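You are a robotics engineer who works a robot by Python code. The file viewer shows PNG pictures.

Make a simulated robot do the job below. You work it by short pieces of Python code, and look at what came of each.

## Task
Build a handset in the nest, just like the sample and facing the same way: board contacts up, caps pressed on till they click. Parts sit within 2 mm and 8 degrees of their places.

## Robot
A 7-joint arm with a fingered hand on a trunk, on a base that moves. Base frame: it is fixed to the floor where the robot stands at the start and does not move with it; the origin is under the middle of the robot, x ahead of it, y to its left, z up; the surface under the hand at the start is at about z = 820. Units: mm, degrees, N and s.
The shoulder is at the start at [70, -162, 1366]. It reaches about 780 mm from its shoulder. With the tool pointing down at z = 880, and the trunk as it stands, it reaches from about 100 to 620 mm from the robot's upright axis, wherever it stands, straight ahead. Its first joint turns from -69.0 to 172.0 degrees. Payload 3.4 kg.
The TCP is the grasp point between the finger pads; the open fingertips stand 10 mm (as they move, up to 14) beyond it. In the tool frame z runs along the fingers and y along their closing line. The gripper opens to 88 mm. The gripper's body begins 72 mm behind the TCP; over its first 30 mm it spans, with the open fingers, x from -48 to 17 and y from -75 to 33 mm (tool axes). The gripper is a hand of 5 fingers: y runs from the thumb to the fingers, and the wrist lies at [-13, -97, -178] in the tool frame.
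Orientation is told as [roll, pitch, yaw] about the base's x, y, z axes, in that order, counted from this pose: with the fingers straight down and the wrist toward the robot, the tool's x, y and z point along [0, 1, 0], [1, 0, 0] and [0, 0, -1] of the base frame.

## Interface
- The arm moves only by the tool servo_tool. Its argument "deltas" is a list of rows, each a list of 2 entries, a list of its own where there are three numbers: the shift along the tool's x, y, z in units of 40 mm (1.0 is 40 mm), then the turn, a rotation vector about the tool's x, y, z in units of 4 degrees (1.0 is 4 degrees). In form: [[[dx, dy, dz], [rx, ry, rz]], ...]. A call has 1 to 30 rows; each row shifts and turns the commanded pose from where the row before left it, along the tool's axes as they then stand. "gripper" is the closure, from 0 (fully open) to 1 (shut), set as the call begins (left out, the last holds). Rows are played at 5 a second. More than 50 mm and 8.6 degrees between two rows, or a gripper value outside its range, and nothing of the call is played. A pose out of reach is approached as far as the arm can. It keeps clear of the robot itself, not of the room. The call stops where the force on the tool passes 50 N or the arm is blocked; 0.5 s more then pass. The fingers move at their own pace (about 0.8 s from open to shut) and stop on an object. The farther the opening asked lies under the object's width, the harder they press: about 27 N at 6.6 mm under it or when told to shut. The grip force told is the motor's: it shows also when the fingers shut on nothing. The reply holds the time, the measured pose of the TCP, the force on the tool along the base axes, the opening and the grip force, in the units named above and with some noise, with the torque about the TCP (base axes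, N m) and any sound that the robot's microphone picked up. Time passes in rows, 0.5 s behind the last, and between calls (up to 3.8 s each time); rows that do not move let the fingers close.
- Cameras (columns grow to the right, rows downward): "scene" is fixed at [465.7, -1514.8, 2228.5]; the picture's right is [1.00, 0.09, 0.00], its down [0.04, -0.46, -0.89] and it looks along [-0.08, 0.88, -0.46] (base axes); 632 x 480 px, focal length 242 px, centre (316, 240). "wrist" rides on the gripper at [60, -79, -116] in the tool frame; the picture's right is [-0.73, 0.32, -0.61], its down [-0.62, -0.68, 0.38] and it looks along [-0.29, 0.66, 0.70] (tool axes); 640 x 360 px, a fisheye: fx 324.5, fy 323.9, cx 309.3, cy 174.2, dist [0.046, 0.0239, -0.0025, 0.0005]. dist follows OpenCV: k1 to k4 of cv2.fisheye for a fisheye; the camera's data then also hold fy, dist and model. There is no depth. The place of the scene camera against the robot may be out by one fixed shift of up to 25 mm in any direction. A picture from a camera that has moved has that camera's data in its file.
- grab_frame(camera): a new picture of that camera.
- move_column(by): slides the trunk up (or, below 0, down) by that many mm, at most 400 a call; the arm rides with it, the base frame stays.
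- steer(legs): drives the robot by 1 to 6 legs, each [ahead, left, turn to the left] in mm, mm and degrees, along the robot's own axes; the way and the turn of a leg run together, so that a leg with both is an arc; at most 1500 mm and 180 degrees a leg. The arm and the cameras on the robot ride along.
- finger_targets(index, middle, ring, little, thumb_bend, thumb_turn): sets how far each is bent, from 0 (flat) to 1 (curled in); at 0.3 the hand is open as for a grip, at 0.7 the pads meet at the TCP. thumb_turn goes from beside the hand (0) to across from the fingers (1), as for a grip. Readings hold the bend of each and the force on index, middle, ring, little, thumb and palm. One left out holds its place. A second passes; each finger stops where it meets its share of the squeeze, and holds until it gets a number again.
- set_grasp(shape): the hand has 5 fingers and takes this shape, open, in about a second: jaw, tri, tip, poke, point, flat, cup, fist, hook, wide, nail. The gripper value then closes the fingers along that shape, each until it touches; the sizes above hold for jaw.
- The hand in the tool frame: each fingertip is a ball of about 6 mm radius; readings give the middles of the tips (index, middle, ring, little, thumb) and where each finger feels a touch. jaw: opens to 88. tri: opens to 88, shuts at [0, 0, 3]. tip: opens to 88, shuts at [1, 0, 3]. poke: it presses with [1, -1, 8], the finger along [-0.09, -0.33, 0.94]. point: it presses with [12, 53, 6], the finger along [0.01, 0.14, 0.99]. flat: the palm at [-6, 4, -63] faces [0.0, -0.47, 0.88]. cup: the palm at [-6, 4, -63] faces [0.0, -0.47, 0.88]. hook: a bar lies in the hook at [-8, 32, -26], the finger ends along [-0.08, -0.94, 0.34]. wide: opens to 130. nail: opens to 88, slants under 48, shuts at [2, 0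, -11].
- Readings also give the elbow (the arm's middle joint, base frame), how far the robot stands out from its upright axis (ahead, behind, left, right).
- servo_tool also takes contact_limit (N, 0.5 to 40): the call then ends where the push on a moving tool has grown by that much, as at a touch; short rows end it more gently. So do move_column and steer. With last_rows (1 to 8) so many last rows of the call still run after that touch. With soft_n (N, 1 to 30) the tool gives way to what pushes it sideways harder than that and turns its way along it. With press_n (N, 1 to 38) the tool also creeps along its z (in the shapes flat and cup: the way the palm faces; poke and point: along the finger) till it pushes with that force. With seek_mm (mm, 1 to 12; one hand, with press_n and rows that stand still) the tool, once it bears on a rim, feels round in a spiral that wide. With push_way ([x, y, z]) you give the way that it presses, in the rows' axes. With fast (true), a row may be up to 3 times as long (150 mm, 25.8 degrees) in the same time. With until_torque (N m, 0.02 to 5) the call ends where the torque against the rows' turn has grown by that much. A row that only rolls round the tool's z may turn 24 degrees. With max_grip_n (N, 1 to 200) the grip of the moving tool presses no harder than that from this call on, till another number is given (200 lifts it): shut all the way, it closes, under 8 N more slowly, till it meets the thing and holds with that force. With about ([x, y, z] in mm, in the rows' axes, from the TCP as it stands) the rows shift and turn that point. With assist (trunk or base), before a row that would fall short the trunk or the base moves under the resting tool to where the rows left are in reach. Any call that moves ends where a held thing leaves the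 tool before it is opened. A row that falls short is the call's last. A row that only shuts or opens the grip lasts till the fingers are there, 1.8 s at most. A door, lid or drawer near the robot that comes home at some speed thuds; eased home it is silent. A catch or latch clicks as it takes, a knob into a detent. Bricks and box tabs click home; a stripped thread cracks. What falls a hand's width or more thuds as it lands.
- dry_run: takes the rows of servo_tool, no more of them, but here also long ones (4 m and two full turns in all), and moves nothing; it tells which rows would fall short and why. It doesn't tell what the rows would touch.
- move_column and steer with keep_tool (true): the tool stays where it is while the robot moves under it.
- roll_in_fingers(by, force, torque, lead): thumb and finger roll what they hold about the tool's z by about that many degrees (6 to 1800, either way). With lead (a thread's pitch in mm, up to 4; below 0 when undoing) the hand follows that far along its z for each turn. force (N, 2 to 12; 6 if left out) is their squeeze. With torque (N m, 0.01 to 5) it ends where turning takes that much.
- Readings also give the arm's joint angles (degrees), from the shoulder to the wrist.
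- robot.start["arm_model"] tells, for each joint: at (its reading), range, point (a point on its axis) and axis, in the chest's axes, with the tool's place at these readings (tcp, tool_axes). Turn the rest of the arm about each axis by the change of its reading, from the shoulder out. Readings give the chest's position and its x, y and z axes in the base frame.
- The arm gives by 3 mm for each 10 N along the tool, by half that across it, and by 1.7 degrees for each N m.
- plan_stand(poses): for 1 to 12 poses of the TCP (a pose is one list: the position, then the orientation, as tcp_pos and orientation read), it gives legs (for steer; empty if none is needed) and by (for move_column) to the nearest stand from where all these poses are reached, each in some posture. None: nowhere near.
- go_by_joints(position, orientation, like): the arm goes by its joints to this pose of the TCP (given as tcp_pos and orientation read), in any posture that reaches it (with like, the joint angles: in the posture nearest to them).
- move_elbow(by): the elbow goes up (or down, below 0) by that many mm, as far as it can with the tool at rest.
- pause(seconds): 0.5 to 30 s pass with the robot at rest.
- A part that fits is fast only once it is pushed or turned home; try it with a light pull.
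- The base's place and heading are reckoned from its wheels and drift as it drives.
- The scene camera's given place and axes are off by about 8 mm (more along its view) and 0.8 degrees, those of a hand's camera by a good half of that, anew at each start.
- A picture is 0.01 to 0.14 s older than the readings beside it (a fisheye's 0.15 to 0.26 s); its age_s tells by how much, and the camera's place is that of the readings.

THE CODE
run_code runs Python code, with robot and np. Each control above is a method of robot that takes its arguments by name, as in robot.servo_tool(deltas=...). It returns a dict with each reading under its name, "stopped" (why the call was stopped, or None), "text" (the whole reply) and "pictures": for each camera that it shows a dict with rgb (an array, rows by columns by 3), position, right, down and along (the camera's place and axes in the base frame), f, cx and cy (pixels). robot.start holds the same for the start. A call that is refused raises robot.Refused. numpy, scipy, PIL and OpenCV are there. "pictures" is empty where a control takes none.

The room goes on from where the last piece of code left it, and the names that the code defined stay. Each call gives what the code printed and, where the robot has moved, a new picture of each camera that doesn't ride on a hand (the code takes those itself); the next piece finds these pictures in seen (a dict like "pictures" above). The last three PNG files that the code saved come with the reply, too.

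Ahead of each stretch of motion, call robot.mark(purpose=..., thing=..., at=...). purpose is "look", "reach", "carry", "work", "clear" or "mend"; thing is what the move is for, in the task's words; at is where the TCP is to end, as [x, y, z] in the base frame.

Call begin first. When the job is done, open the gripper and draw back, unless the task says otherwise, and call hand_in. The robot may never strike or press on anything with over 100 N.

Request:
begin()

```text
The code runs in /workdir/runs/start0.
time: 0.0
tcp_pos: [327.0, -521.4, 1108.0]
orientation: [0.2, 0.0, -0.1]
force: [-0.5, 0.2, -0.1]
ft_torque: [-0.01, -0.02, 0.02]
opening: 87.6
gripper_force: 0.0
shape: jaw
bend: [0.3, 0.3, 0.3, 0.3, 0.3, 0.97]
finger forces: [0.0, 0.1, 0.0, 0.0, 0.0, 0.0]
fingertips: [[5.1, 49.0, 2.5], [-9.5, 50.0, 3.7], [-23.5, 49.7, -0.1], [-36.5, 48.2, -15.6], [0.2, -50.1, 0.7]]
joint angles: [75.0, 109.6, -96.8, 100.6, 101.9, -32.3, -16.8]
elbow: [-6.4, -463.4, 1383.9]
trunk travel left (down, up): [-853.0, 87.0]
robot x, y, heading: [1.6, -0.2, -0.1]
stands out: [390.0, 261.0, 261.0, 579.0]
chest position: [-0.9, -3.7, 1366.6]
chest axes: [[1.0, 0.0, 0.0004], [0.0, 1.0, 0.0027], [-0.0004, -0.0027, 1.0]]
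at 0 s; pictures: scene
```

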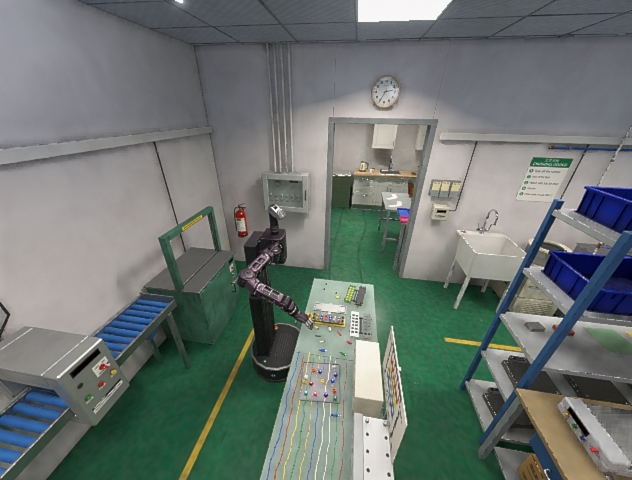

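```python
from PIL import Image
import cv2, json
print(robot.start.keys())
print(robot.start['arm_model'])
w=robot.grab_frame(camera='wrist')
print(w.keys())
p=w['pictures']['wrist']
print({k:v for k,v in p.items() if k!='rgb'})
Image.fromarray(p['rgb']).resize((1280,720),Image.LANCZOS).save('w0.png')
s=robot.start['pictures']['scene']
print({k:v for k,v in s.items() if k!='rgb'})
Image.fromarray(s['rgb']).crop((270,260,410,420)).resize((980,1120),Image.LANCZOS).save('s0.png')
```

```text
dict_keys(['stopped', 'text', 'time', 'tcp_pos', 'orientation', 'force', 'ft_torque', 'opening', 'gripper_force', 'shape', 'bend', 'finger forces', 'fingertips', 'joint angles', 'elbow', 'trunk travel left (down, up)', 'robot x, y, heading', 'stands out', 'chest position', 'chest axes', 'pictures', 'arm_model'])
{'at': [75.0, 109.61, -96.79, 100.55, 101.89, -32.34, -16.75], 'range': [[-66.0, 170.0], [-23.0, 147.0], [-147.0, 147.0], [2.0, 144.0], [-164.0, 164.0], [-81.0, 81.0], [-172.0, 172.0]], 'point': [[70.5, -91.4, 0.2], [70.5, -158.0, 0.4], [40.5, -245.3, 8.7], [-4.7, -458.5, 17.9], [67.4, -499.6, -12.0], [230.2, -527.4, -77.0], [263.3, -527.6, -120.9]], 'axis': [[0.0, -1.0, 0.0027], [-0.2592, -0.0026, -0.9658], [-0.3242, -0.9417, 0.0895], [0.365, -0.0372, 0.9303], [0.9174, -0.1562, -0.3661], [-0.2306, -0.9582, -0.1692], [0.6015, -0.0037, -0.7989]], 'slides': [False, False, False, False, False, False, False], 'tcp': [327.1, -515.6, -254.9], 'tool_axes': [[0.0004, 1.0, -0.0043], [1.0, -0.0004, -0.0004], [-0.0004, -0.0043, -1.0]]}
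dict_keys(['stopped', 'text', 'taken', 'pictures'])
{'position': array([ 247.4, -462.5, 1224. ]), 'right': array([ 0.3225, -0.7266,  0.6066]), 'down': array([-0.6813, -0.6231, -0.3841]), 'along': array([ 0.6571, -0.2894, -0.696 ]), 'f': 324.5, 'cx': 309.3, 'cy': 174.2, 'fy': 323.9, 'dist': array([ 0.046 ,  0.0239, -0.0025,  0.0005]), 'model': 'fisheye', 'age_s': 0.2}
{'position': array([  465.7, -1514.8,  2228.5]), 'right': array([0.9963, 0.0859, 0.    ]), 'down': array([ 0.0399, -0.4632, -0.8854]), 'along': array([-0.076 ,  0.8821, -0.4649]), 'f': 241.5, 'cx': 316.0, 'cy': 240.0, 'age_s': 0.086}
at 0 s; pictures: w0.png, s0.png
```

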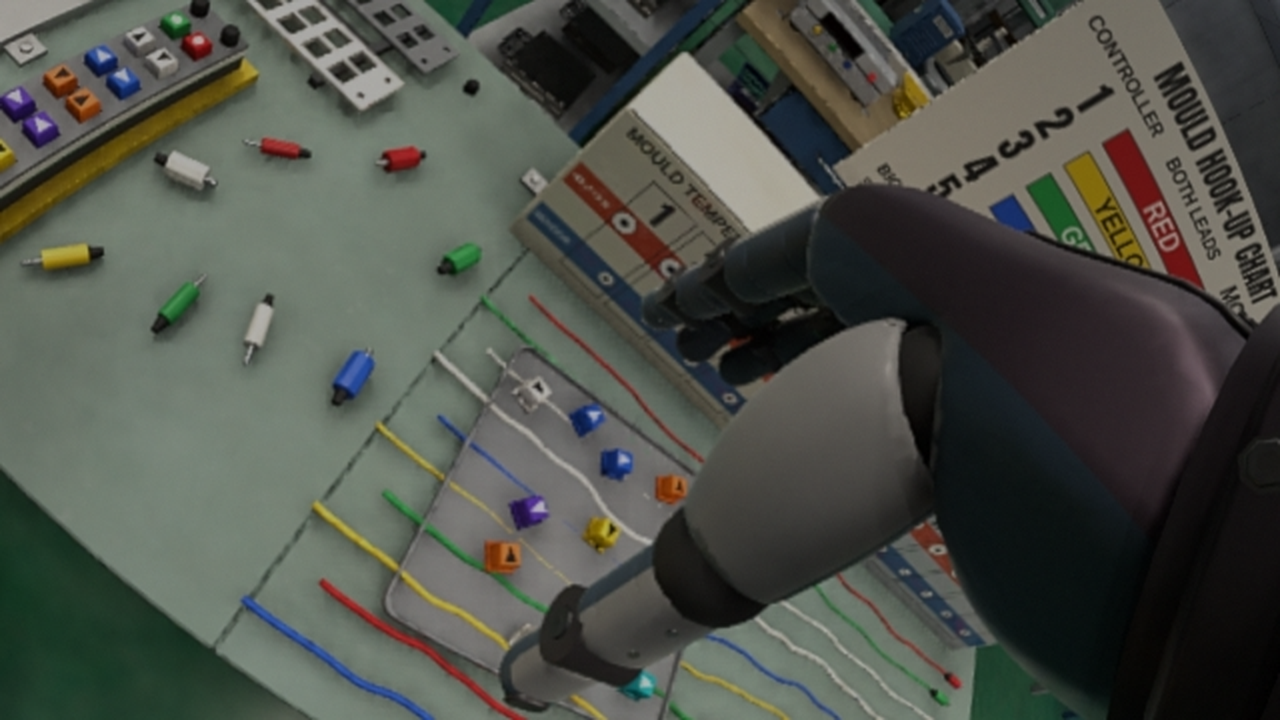

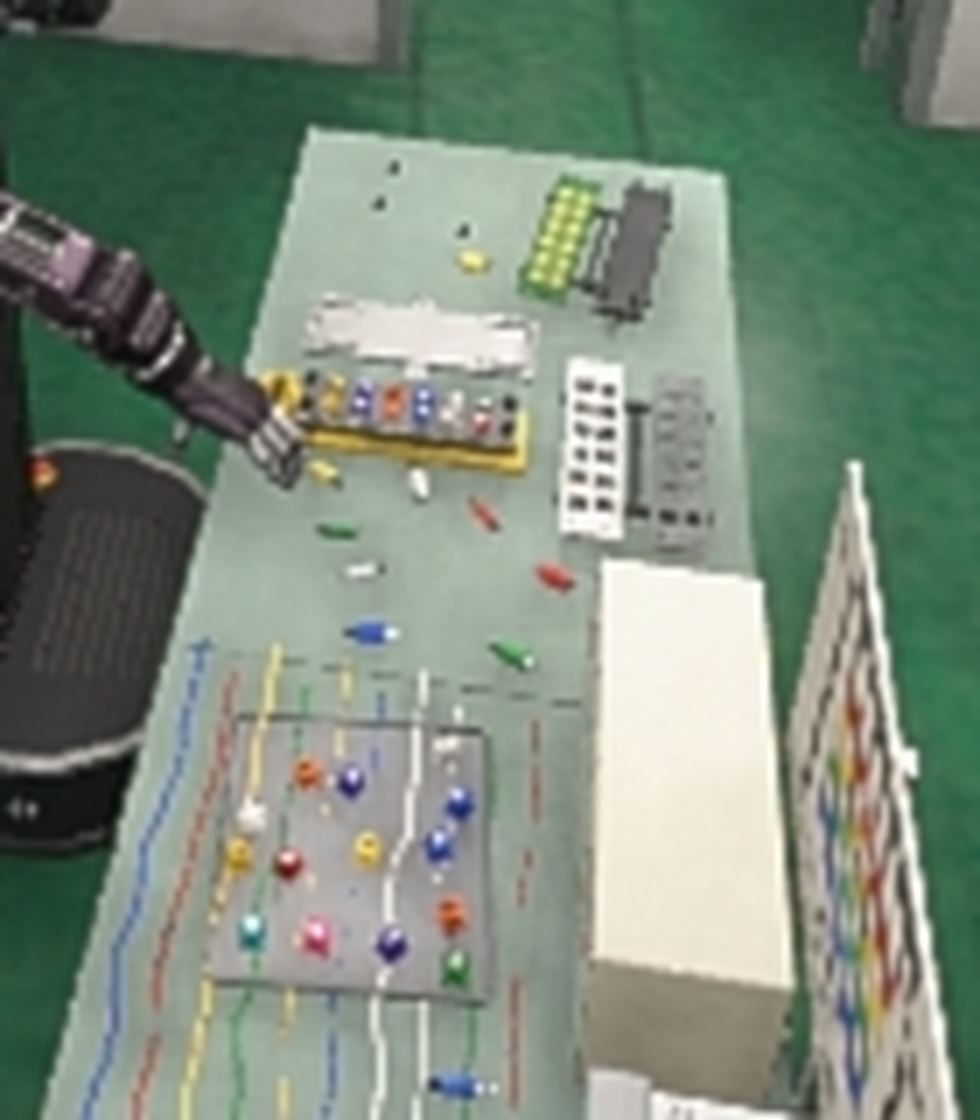

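```python
from scipy.spatial.transform import Rotation as Rot
R0=np.array([[0,1,0],[1,0,0],[0,0,-1]],float).T
def ori2R(o):
    return Rot.from_euler('xyz',o,degrees=True).as_matrix()@R0
def R2ori(R):
    return Rot.from_matrix(R@R0.T).as_euler('xyz',degrees=True)
def camR(p):
    return np.array([p['right'],p['down'],p['along']],float).T
def ray(p,u,v):
    u=np.asarray(u,float);v=np.asarray(v,float)
    x=(u-p['cx'])/p['f']; y=(v-p['cy'])/p.get('fy',p['f'])
    if p.get('model')=='fisheye':
        td=np.hypot(x,y); k=p['dist']; t=td.copy()
        for i in range(10):
            f=t*(1+k[0]*t**2+k[1]*t**4+k[2]*t**6+k[3]*t**8)-td
            df=1+3*k[0]*t**2+5*k[1]*t**4+7*k[2]*t**6+9*k[3]*t**8
            t=t-f/df
        s=np.sin(t)/np.maximum(td,1e-9)
        d=np.stack([x*s,y*s,np.cos(t)],-1)
    else:
        d=np.stack([x,y,np.ones_like(x)],-1); d/=np.linalg.norm(d,axis=-1,keepdims=True)
    return d@camR(p).T
def hit(p,u,v,z):
    d=ray(p,u,v); o=np.asarray(p['position'],float)
    return o+d*((z-o[2])/d[...,2])[...,None]
def proj(p,X):
    X=np.asarray(X,float)
    c=(X-p['position'])@camR(p)
    if p.get('model')=='fisheye':
        r=np.hypot(c[...,0],c[...,1]); t=np.arctan2(r,c[...,2]); k=p['dist']
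        td=t*(1+k[0]*t**2+k[1]*t**4+k[2]*t**6+k[3]*t**8)
        s=td/np.maximum(r,1e-9)
        return np.stack([c[...,0]*s*p['f']+p['cx'],c[...,1]*s*p['fy']+p['cy']],-1)
    return np.stack([c[...,0]/c[...,2]*p['f']+p['cx'],c[...,1]/c[...,2]*p['f']+p['cy']],-1)
def ortho(p,x0,x1,y0,y1,z,sc=3,grid=20,img=None):
    # picture: up = +x, left = +y
    xs=x1-np.arange(int((x1-x0)*sc))/sc; ys=y1-np.arange(int((y1-y0)*sc))/sc
    X,Y=np.meshgrid(xs,ys,indexing='ij')
    uv=proj(p,np.stack([X,Y,np.full_like(X,z)],-1)).astype(np.float32)
    im=cv2.remap(p['rgb'] if img is None else img,uv[...,0],uv[...,1],cv2.INTER_CUBIC)
    im=np.ascontiguousarray(im)
    if grid:
        for x in np.arange(np.ceil(x0/grid)*grid,x1,grid):
            r=int((x1-x)*sc); cv2.line(im,(0,r),(8,r),(255,255,0),1); cv2.putText(im,'%d'%x,(10,r+4),0,0.4,(255,255,0),1)
        for y in np.arange(np.ceil(y0/grid)*grid,y1,grid):
            c=int((y1-y)*sc); cv2.line(im,(c,0),(c,8),(255,255,0),1); cv2.putText(im,'%d'%y,(c-14,20),0,0.4,(255,255,0),1)
    return im
def save(im,name): Image.fromarray(im).save(name)
P0=p; S0=s
save(ortho(S0,200,900,-850,400,820,sc=1.1,grid=50),'so.png')
save(ortho(P0,200,900,-850,400,820,sc=1.1,grid=50),'wo.png')
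```

```text
at 0 s; pictures: so.png, wo.png
```

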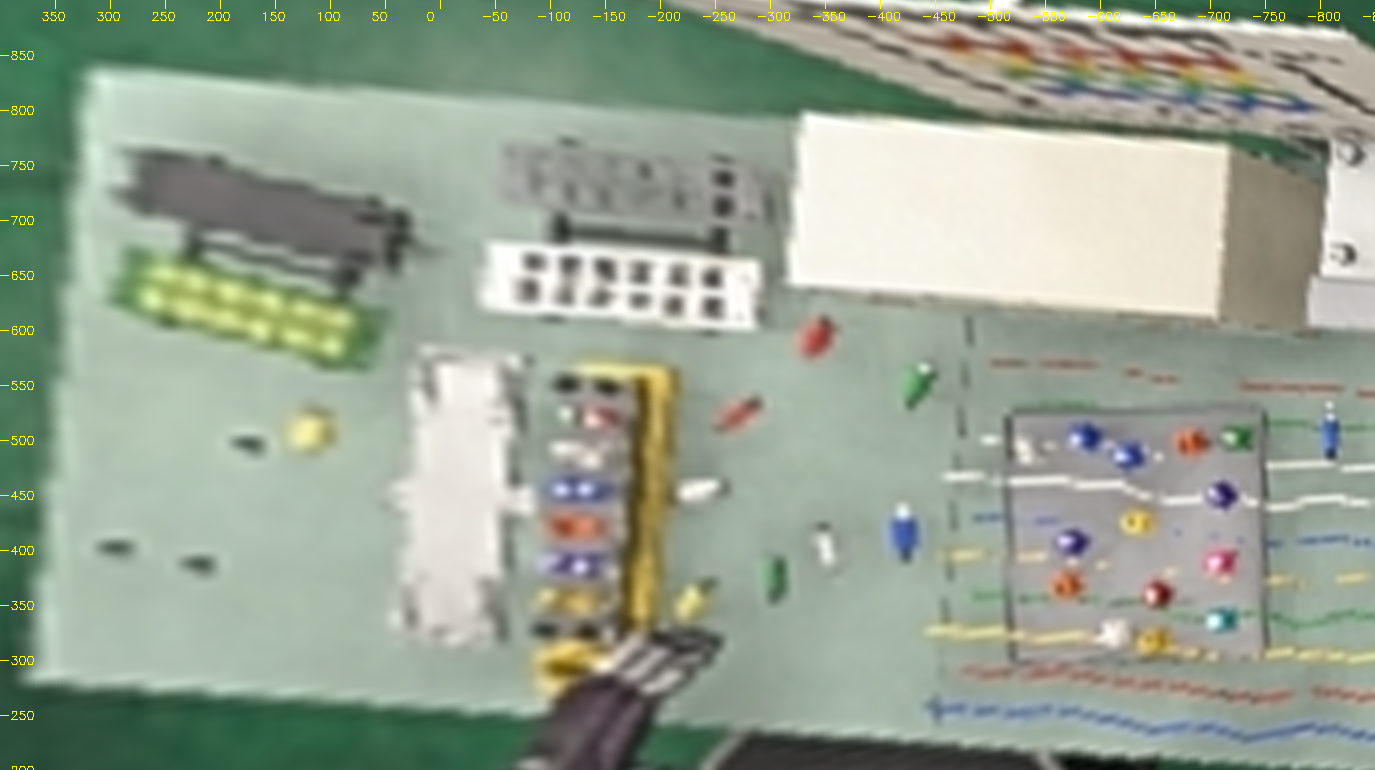

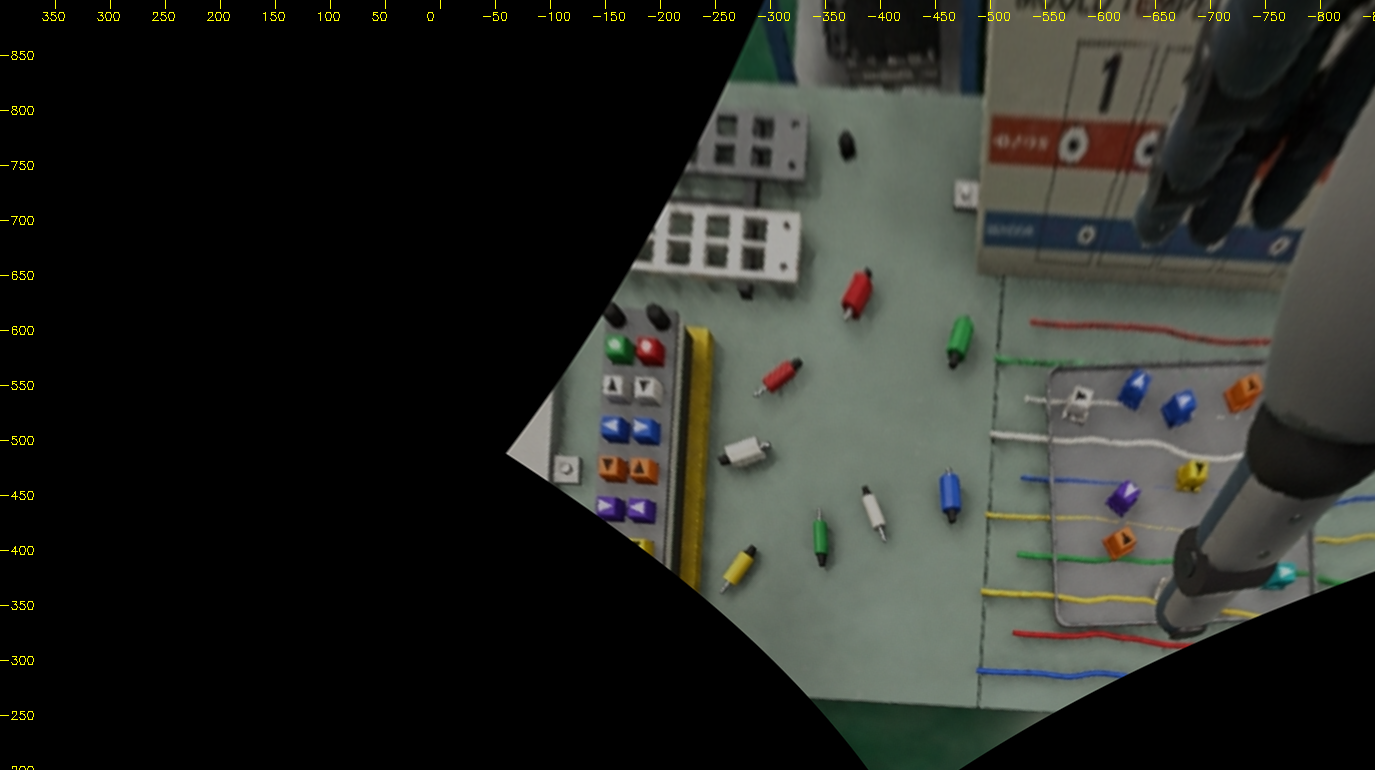

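```python
import pickle, os
LOG=[]; PICS={}
state={'r':robot.start}
def cur():
    r=state['r']; return np.array(r['tcp_pos'],float), ori2R(r['orientation'])
CMD={'p':cur()[0].copy(),'R':cur()[1].copy()}
def brief(r):
    print('t',r['time'],'stop',r['stopped'],'tcp',r['tcp_pos'],'ori',r['orientation'],'F',r['force'],'T',r['ft_torque'],'open',r['opening'],'gf',r['gripper_force'])
def rows_from(poses,p0,R0_):
    rows=[];p=p0.copy();R=R0_.copy()
    for (q,Q) in poses:
        d=R.T@(q-p); rv=Rot.from_matrix(R.T@Q).as_rotvec(degrees=True)
        rows.append([list(map(float,d/40)),list(map(float,rv/4))]); p=q;R=Q
    return rows
def seg(p0,Ra,p1,Rb,step=40,ang=7,n=None,ease=False):
    rv=Rot.from_matrix(Ra.T@Rb).as_rotvec()
    if n is None: n=max(1,int(np.ceil(max(np.linalg.norm(p1-p0)/step,np.degrees(np.linalg.norm(rv))/ang))))
    out=[]
    for i in range(1,n+1):
        t=i/n
        out.append((p0+(p1-p0)*t,Ra@Rot.from_rotvec(rv*t).as_matrix()))
    return out
def dry(p1,o1):
    p0,Ra=cur()
    r=robot.dry_run(deltas=rows_from([(np.array(p1,float),ori2R(o1))],p0,Ra)); print(p1,o1,r['text'])
def grab(name):
    p=robot.grab_frame(camera='wrist')['pictures']['wrist']
    p=dict(p); p['tcp']=cur()[0]; p['R']=cur()[1]; p['r']={k:v for k,v in state['r'].items() if k!='pictures'}
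    PICS[name]=p
    return p
def show(p,name,box=None,sc=2,gamma=0.8):
    im=p['rgb'] if isinstance(p,dict) else p
    im=(255*(im/255.)**gamma).astype(np.uint8)
    I=Image.fromarray(im)
    if box: I=I.crop(box)
    I.resize((int(I.width*sc),int(I.height*sc)),Image.LANCZOS).save(name)
PICS['w0']=P0
show(P0,'a.png',(0,0,260,130),5)
dry([400,-240,1000],[0,0,0])
dry([420,-100,1000],[0,0,0])
dry([620,150,870],[0,0,0])
dry([730,150,870],[0,0,0])
dry([760,-200,870],[0,0,0])
dry([530,-750,830],[0,0,0])
```

```text
[400, -240, 1000] [0, 0, 0] every row is in reach
fingertips at the last pose, as now bent (base frame): [[448.0, -234.0, 998.0], [449.0, -248.0, 997.0], [449.0, -262.0, 1000.0], [447.0, -275.0, 1016.0], [349.0, -239.0, 999.0]]
[420, -100, 1000] [0, 0, 0] every row is in reach
fingertips at the last pose, as now bent (base frame): [[468.0, -94.0, 998.0], [469.0, -108.0, 997.0], [469.0, -122.0, 1000.0], [467.0, -135.0, 1016.0], [369.0, -99.0, 999.0]]
[620, 150, 870] [0, 0, 0] would fall short: row 1 (row 1: the arm is stretched; short by 67.0 mm and 0.0 degrees; the last pose is in reach with the trunk moved by -150.0 mm; with assist the robot looks for a place from which the rows are in reach)
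fingertips at the last pose, as now bent (base frame): [[668.0, 156.0, 867.0], [669.0, 142.0, 866.0], [669.0, 128.0, 869.0], [667.0, 115.0, 885.0], [569.0, 151.0, 868.0]]
[730, 150, 870] [0, 0, 0] would fall short: row 1 (row 1: the arm is stretched; short by 169.0 mm and 0.0 degrees; no clear posture reaches the last pose from here; it does with the base 200.0 mm ahead and 0.0 to the left and the trunk moved by -150.0; with assist the robot looks for a place from which the rows are in reach)
fingertips at the last pose, as now bent (base frame): [[778.0, 156.0, 867.0], [779.0, 142.0, 866.0], [779.0, 128.0, 869.0], [777.0, 115.0, 885.0], [679.0, 151.0, 868.0]]
[760, -200, 870] [0, 0, 0] would fall short: row 1 (row 1: the arm is stretched; short by 134.0 mm and 0.0 degrees; no clear posture reaches the last pose from here; it does with the base 100.0 mm ahead and 0.0 to the left and the trunk moved by -150.0; with assist the robot looks for a place from which the rows are in reach)
fingertips at the last pose, as now bent (base frame): [[808.0, -194.0, 868.0], [809.0, -208.0, 867.0], [809.0, -222.0, 870.0], [807.0, -235.0, 886.0], [709.0, -199.0, 869.0]]
[530, -750, 830] [0, 0, 0] would fall short: row 1 (row 1: joint 5 at its end (1 is at the shoulder); short by 230.0 mm and 0.0 degrees; no clear posture reaches the last pose from here; it does with the base 141.0 mm ahead and -141.0 to the left and the trunk moved by -300.0; with assist the robot looks for a place from which the rows are in reach)
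fingertips at the last pose, as now bent (base frame): [[579.0, -744.0, 830.0], [580.0, -758.0, 829.0], [580.0, -772.0, 832.0], [578.0, -785.0, 848.0], [480.0, -749.0, 831.0]]
at 0 s; pictures: scene, a.png
```

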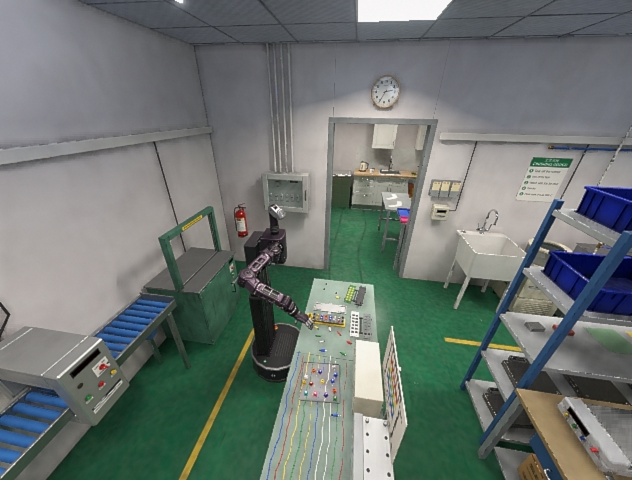

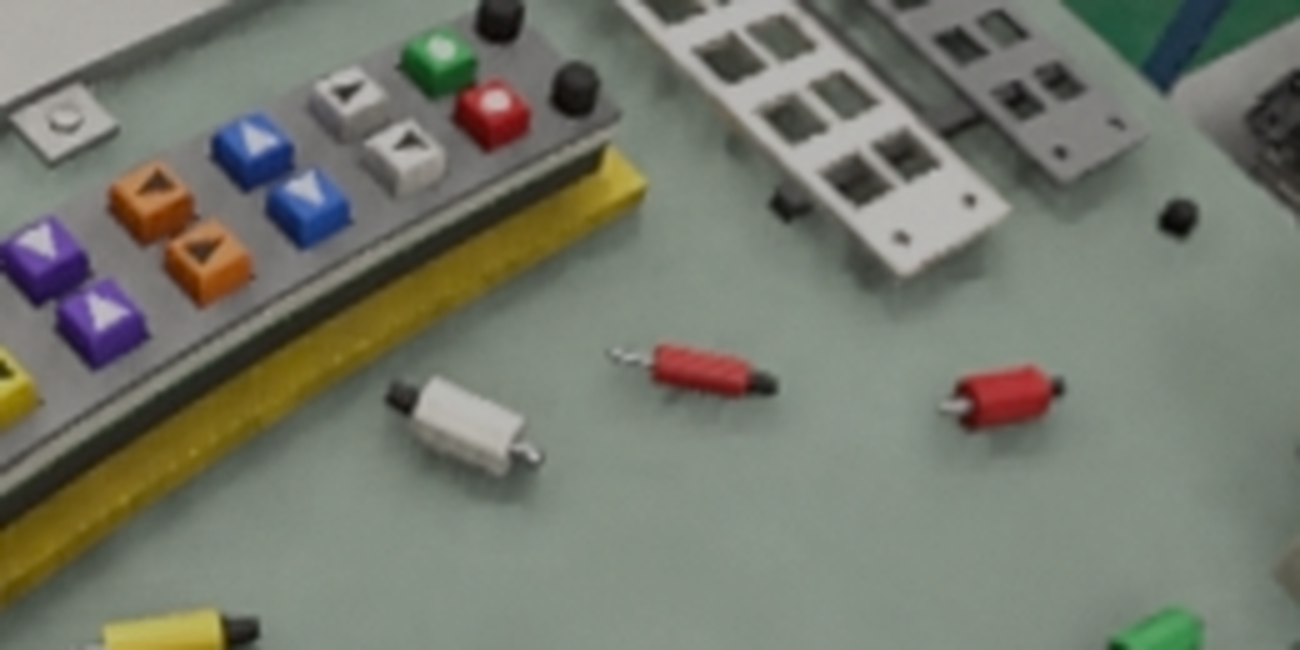

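```python
def run(poses,**kw):
    rows=rows_from(poses,CMD['p'],CMD['R'])
    r=robot.servo_tool(deltas=rows,**kw)
    state['r']=r; LOG.append({k:v for k,v in r.items() if k!='pictures'})
    if r['stopped'] or kw.get('press_n') or kw.get('soft_n'):
        CMD['p'],CMD['R']=cur()
    else:
        CMD['p'],CMD['R']=poses[-1][0].copy(),poses[-1][1].copy()
    brief(r); return r
def path(wps,step=40,ang=7):
    p,R=CMD['p'],CMD['R']; out=[]
    for w in wps:
        q=np.array(w[0],float); Q=R if w[1] is None else (ori2R(w[1]) if np.ndim(w[1])==1 else w[1])
        out+=seg(p,R,q,Q,step=w[2] if len(w)>2 else step,ang=ang); p,R=q,Q
    return out
def go(p,o=None,step=40,**kw):
    return run(path([(p,o)],step=step),**kw)
robot.mark(purpose='look',thing='sample handset',at=[370,-290,1000])
r=go([370,-290,1000],[0,0,0])
print(r['text'])
p=grab('a1'); show(p,'a.png')
```

```text
t 2.0 stop None tcp [367.3, -289.4, 1000.2] ori [0.2, 0.0, -0.2] F [0.4, -0.3, 0.0] T [0.0, -0.03, 0.02] open 87.5 gf 0.1
time: 2.0
tcp_pos: [367.3, -289.4, 1000.2]
orientation: [0.2, 0.0, -0.2]
force: [0.4, -0.3, 0.0]
ft_torque: [0.0, -0.03, 0.02]
opening: 87.5
gripper_force: 0.1
shape: jaw
bend: [0.3, 0.3, 0.3, 0.3, 0.3, 0.97]
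finger forces: [0.0, 0.1, 0.0, 0.0, 0.0, 0.0]
fingertips: [[5.1, 49.0, 2.5], [-9.5, 50.0, 3.7], [-23.5, 49.7, -0.1], [-36.5, 48.2, -15.6], [0.2, -50.1, 0.7]]
joint angles: [69.2, 81.5, -114.2, 126.9, 11.7, -44.8, 85.2]
elbow: [134.1, -463.4, 1327.1]
joints allow a turn about the tool's z of: [40.0, -20.0]
trunk travel left (down, up): [-853.0, 87.0]
robot x, y, heading: [1.6, -0.2, -0.1]
stands out: [433.0, 261.0, 261.0, 533.0]
chest position: [-0.5, -3.2, 1366.6]
chest axes: [[1.0, -0.0001, 0.0001], [0.0001, 1.0, 0.0023], [-0.0001, -0.0023, 1.0]]
at 2 s; pictures: scene, a.png
```

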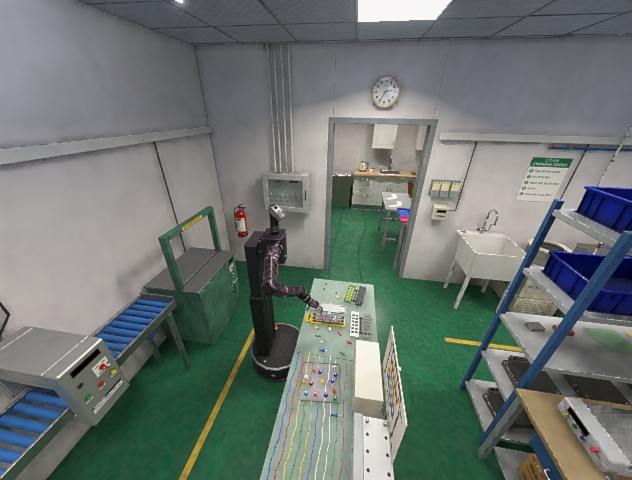

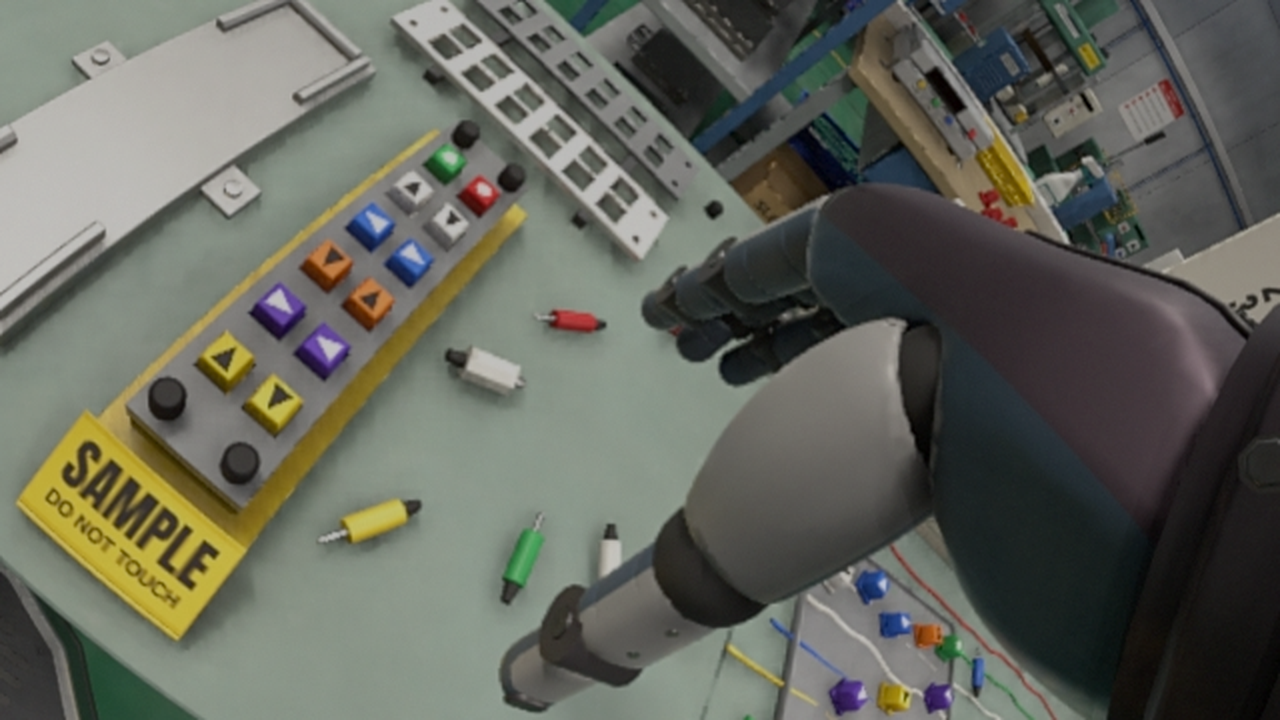

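```python
def grabN(name,n=4):
    p=grab(name); acc=p['rgb'].astype(float)
    for i in range(n-1):
        acc+=robot.grab_frame(camera='wrist')['pictures']['wrist']['rgb']
    p['rgb']=np.clip(acc/n+0.5,0,255).astype(np.uint8); p['f32']=(acc/n).astype(np.float32)
    return p
p=grabN('a1',6)
show(p,'a.png',(40,150,200,280),8)
show(p,'b.png',(140,50,280,180),8)
save(ortho(p,280,830,-400,50,850,sc=2.4,grid=20),'c.png')
```

```text
at 2 s; pictures: a.png, b.png, c.png
```

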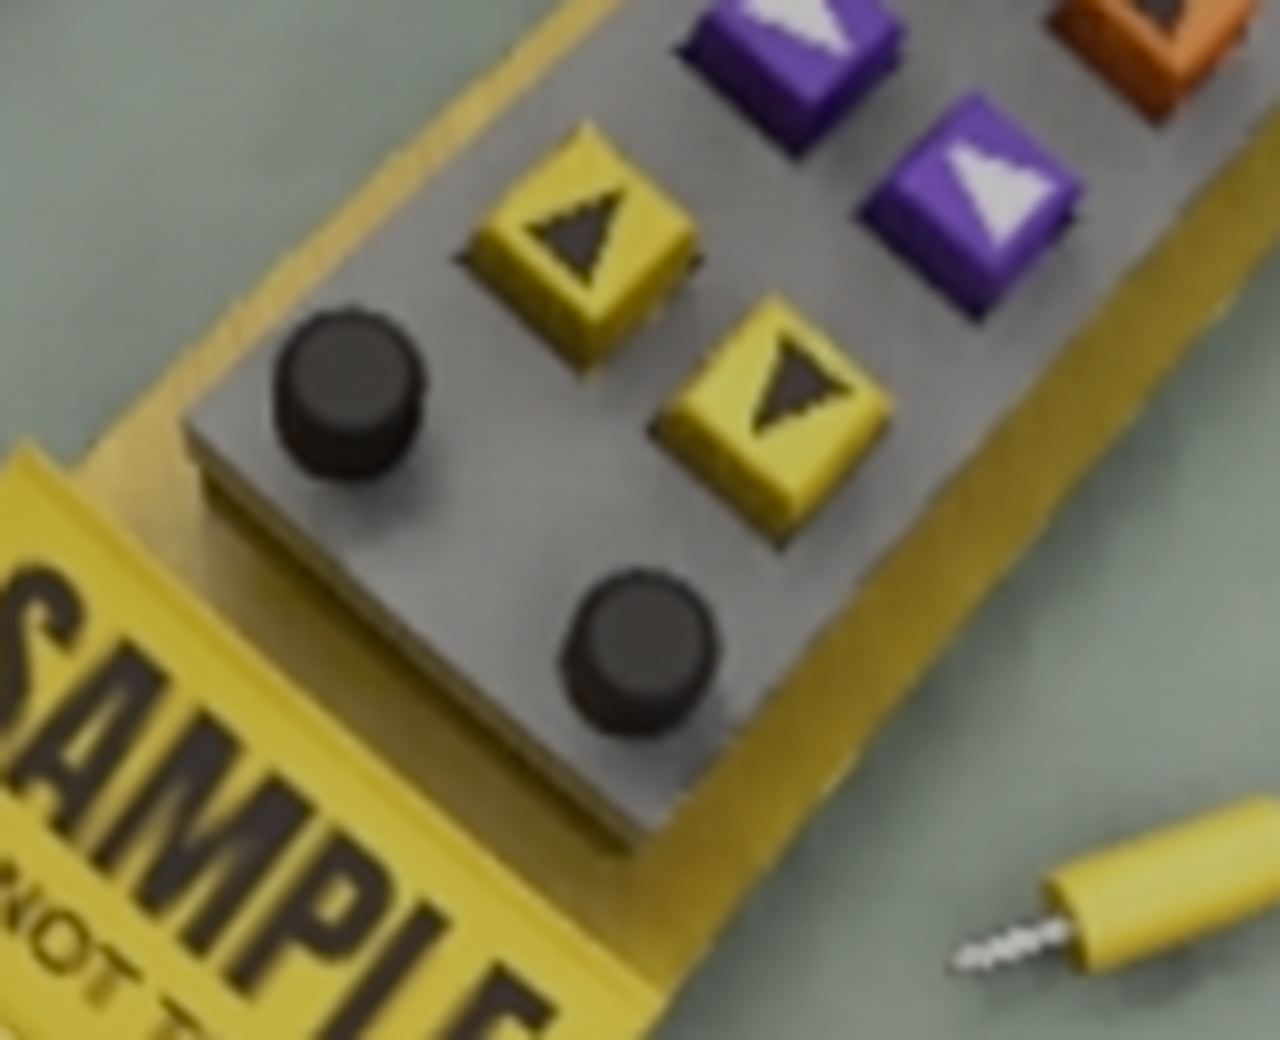

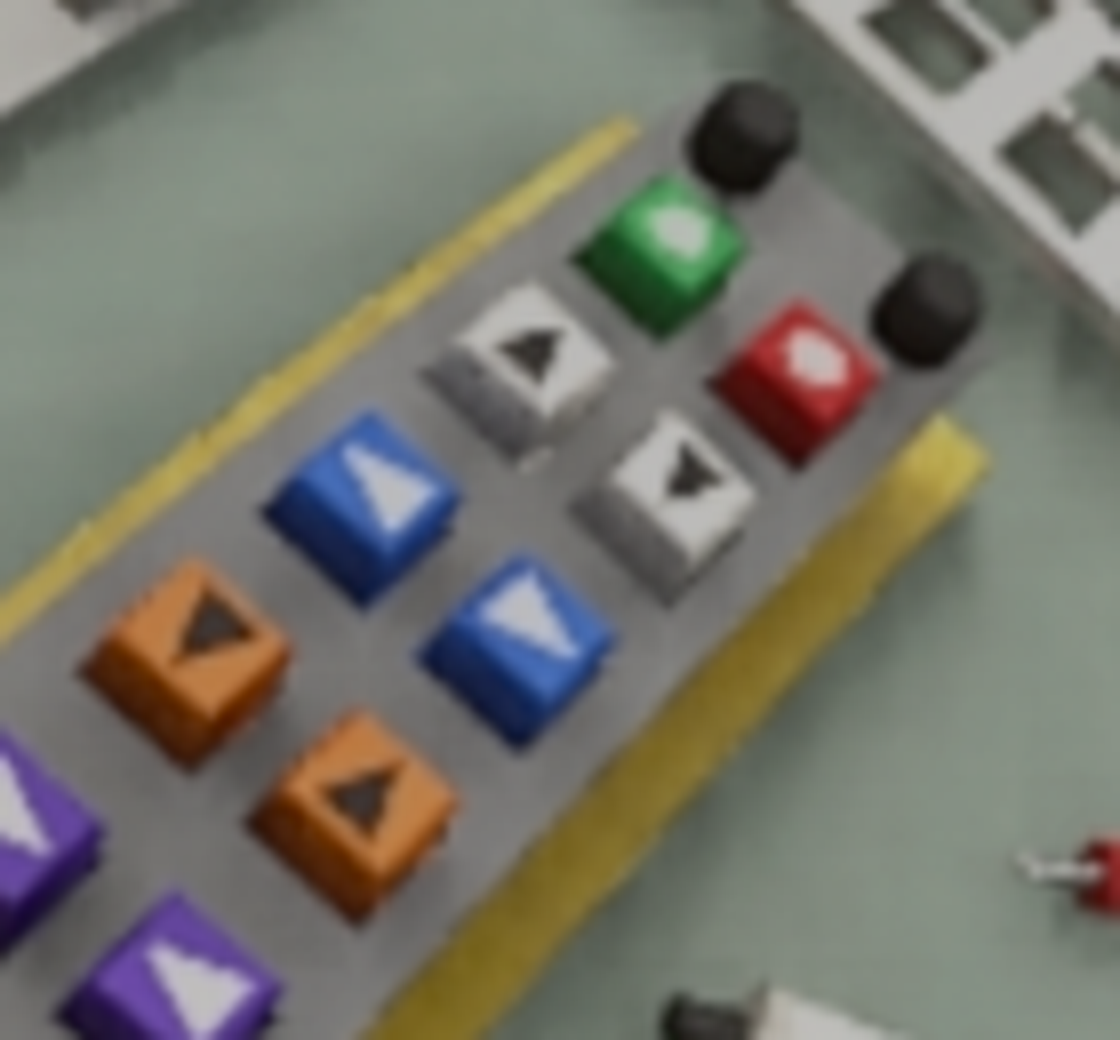

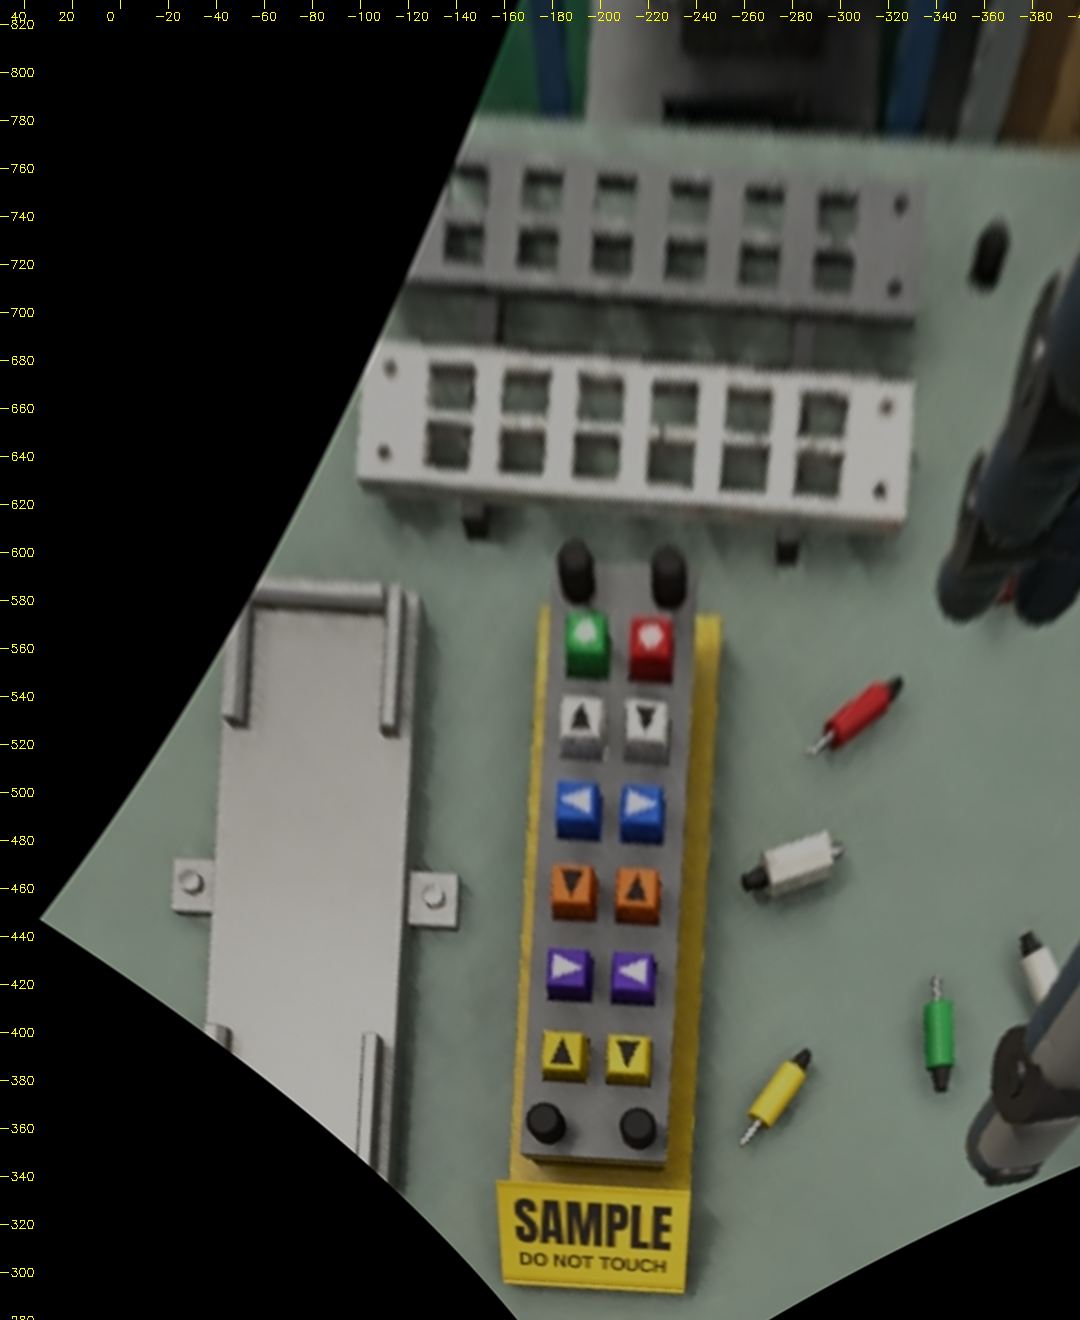

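```python
dry([400,-130,990],[0,0,0])
dry([480,30,1020],[0,0,0])
dry([480,30,1020],[0,0,20])
# kinematic model
AM=robot.start['arm_model']
Jp=np.array(AM['point'],float);Ja=np.array(AM['axis'],float);Ja/=np.linalg.norm(Ja,axis=1,keepdims=True);Jq=np.array(AM['at'],float);Jr=np.array(AM['range'],float)
T0p=np.array(AM['tcp'],float);T0R=np.array(AM['tool_axes'],float).T
def rod(a,t):
    K=np.array([[0,-a[2],a[1]],[a[2],0,-a[0]],[-a[1],a[0],0]])
    return np.eye(3)+np.sin(t)*K+(1-np.cos(t))*K@K
def fk(q,full=False):
    R=np.eye(3);t=np.zeros(3);pts=[];axs=[]
    for i in range(7):
        pts.append(R@Jp[i]+t);axs.append(R@Ja[i])
        Ri=rod(Ja[i],np.radians(q[i]-Jq[i])); ti=Jp[i]-Ri@Jp[i]
        t=R@ti+t;R=R@Ri
    if full: return R@T0p+t,R@T0R,np.array(pts),np.array(axs)
    return R@T0p+t,R@T0R
r=state['r']; pp,RR=fk(r['joint angles']); C=np.array(r['chest axes']).T
print(C@pp+r['chest position'],R2ori(C@RR))
print(np.linalg.norm(np.diff(Jp,axis=0),axis=1), T0R.T@(Jp[5]-T0p), T0R.T@(Jp[6]-T0p),T0R.T@Ja[6])
```

```text
[400, -130, 990] [0, 0, 0] every row is in reach
fingertips at the last pose, as now bent (base frame): [[450.0, -124.0, 987.0], [451.0, -138.0, 986.0], [451.0, -152.0, 989.0], [449.0, -165.0, 1005.0], [351.0, -130.0, 988.0]]
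[480, 30, 1020] [0, 0, 0] every row is in reach
fingertips at the last pose, as now bent (base frame): [[530.0, 36.0, 1016.0], [531.0, 22.0, 1015.0], [531.0, 8.0, 1018.0], [529.0, -5.0, 1034.0], [431.0, 31.0, 1017.0]]
[480, 30, 1020] [0, 0, 20] every row is in reach
fingertips at the last pose, as now bent (base frame): [[525.0, 53.0, 1016.0], [531.0, 40.0, 1015.0], [536.0, 27.0, 1018.0], [538.0, 14.0, 1034.0], [434.0, 14.0, 1017.0]]
[ 368.60052233 -287.64356279 1000.72675591] [-0.02553996  0.00589826 -0.07596303]
[ 66.6003003   92.68322394 218.13280359  88.21354771 177.48712629
  54.98054201] [ -12.60373  -96.96644 -177.8105 ] [ -12.60172  -63.8488  -133.92288] [-2.41293105e-05  6.01803844e-01  7.98652489e-01]
at 2 s; pictures: scene
```

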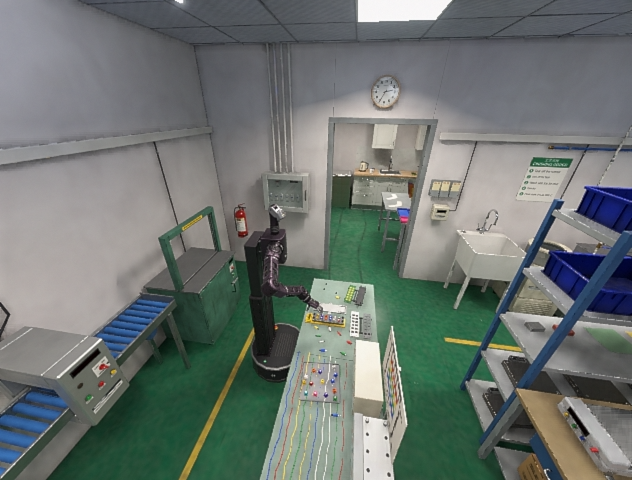

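```python
robot.mark(purpose='look',thing='nest',at=[385,-130,1000])
r=go([385,-130,1000],[0,0,5])
p=grabN('a2'); show(p,'a.png')
robot.mark(purpose='look',thing='back shell and board',at=[490,40,1010])
r=go([490,40,1010],[0,0,20]); print(r['text'])
p=grabN('a3'); show(p,'b.png')
```

```text
t 4.0 stop None tcp [384.6, -127.7, 1000.6] ori [-0.1, 0.0, 4.9] F [-0.2, 0.6, 0.4] T [-0.01, 0.02, -0.01] open 87.5 gf 0.0
t 6.4 stop None tcp [489.1, 39.7, 1007.7] ori [-0.3, -0.1, 19.9] F [0.0, -0.9, -0.2] T [0.03, -0.01, -0.01] open 87.5 gf 0.2
time: 6.4
tcp_pos: [489.1, 39.7, 1007.7]
orientation: [-0.3, -0.1, 19.9]
force: [0.0, -0.9, -0.2]
ft_torque: [0.03, -0.01, -0.01]
opening: 87.5
gripper_force: 0.2
shape: jaw
bend: [0.3, 0.3, 0.3, 0.3, 0.3, 0.97]
finger forces: [0.1, 0.1, 0.0, 0.0, 0.1, 0.0]
fingertips: [[5.1, 49.0, 2.5], [-9.5, 50.0, 3.7], [-23.5, 49.7, -0.1], [-36.5, 48.2, -15.6], [0.2, -50.1, 0.7]]
joint angles: [75.0, 20.5, -107.8, 101.0, 31.5, -60.7, 82.7]
elbow: [355.4, -244.5, 1282.8]
joints allow a turn about the tool's z of: [110.0, -40.0]
trunk travel left (down, up): [-853.0, 87.0]
robot x, y, heading: [1.6, -0.2, -0.1]
stands out: [554.0, 261.0, 261.0, 309.0]
chest position: [1.2, -1.8, 1366.2]
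chest axes: [[1.0, 0.0, -0.0009], [0.0, 1.0, 0.0011], [0.0009, -0.0011, 1.0]]
at 6 s; pictures: scene, a.png, b.png
```

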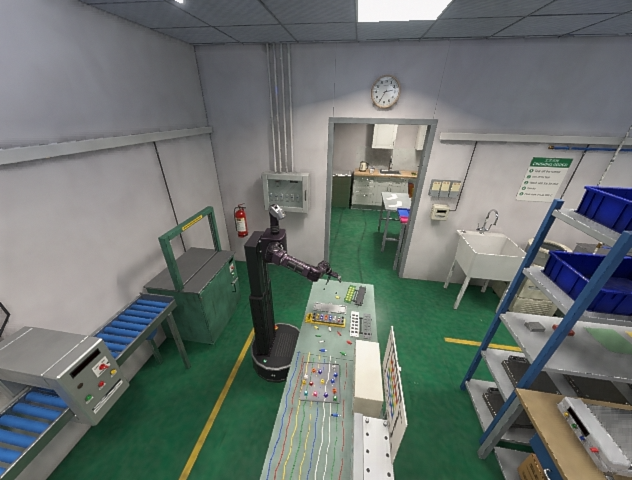

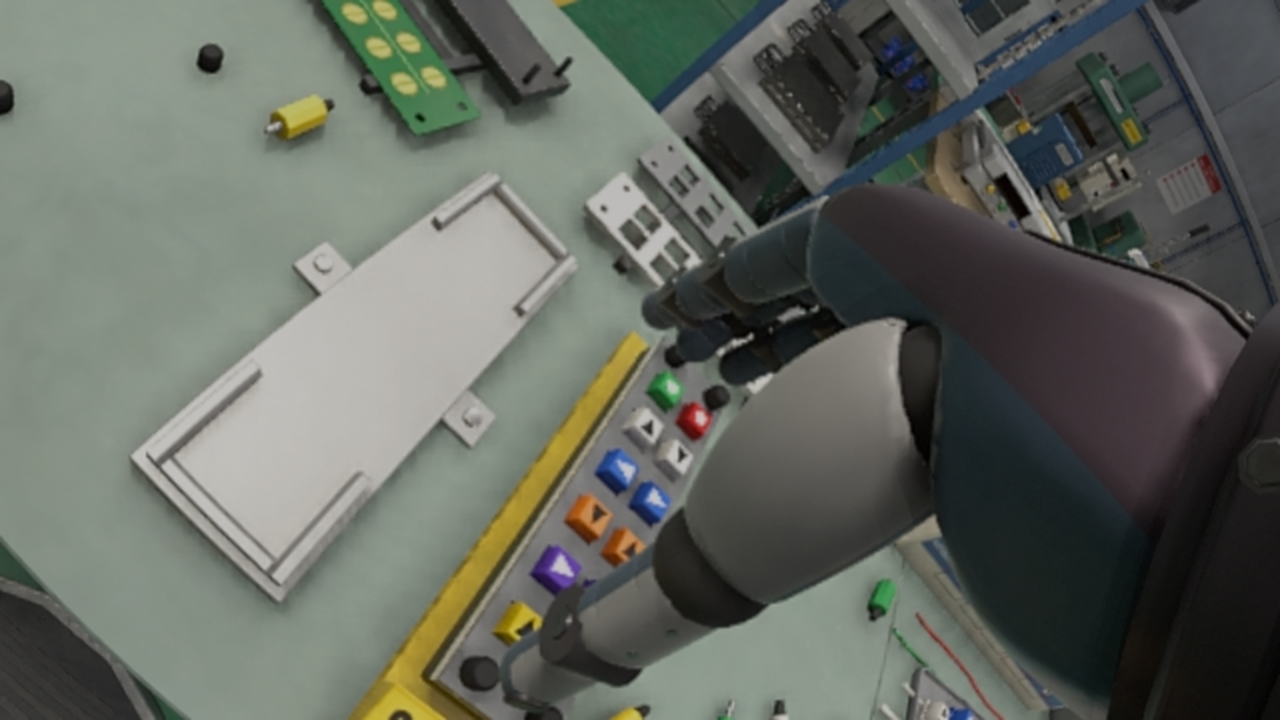

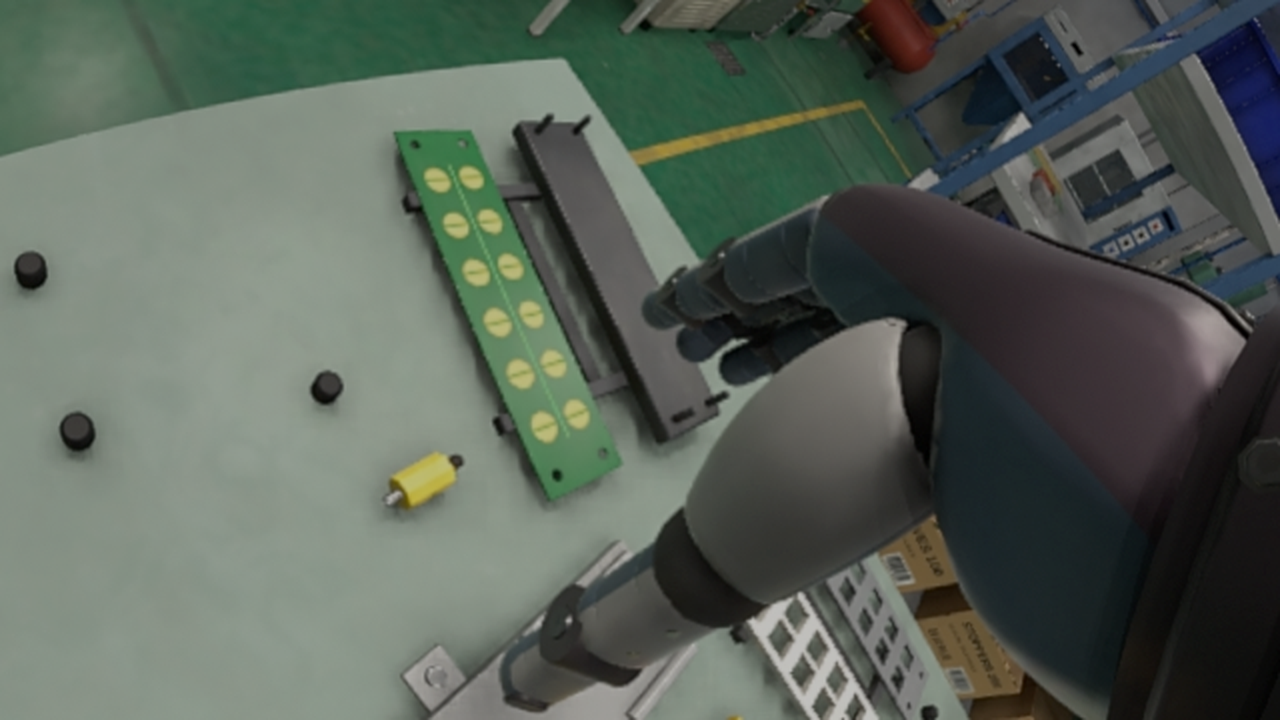

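```python
show(PICS['a3'],'a.png',(180,45,380,260),5.5,gamma=0.65)
show(PICS['a2'],'b.png',(170,160,380,360),5.5,gamma=0.65)
show(PICS['a2'],'c.png',(150,0,390,150),5.5,gamma=0.65)
```

```text
at 6 s; pictures: a.png, b.png, c.png
```

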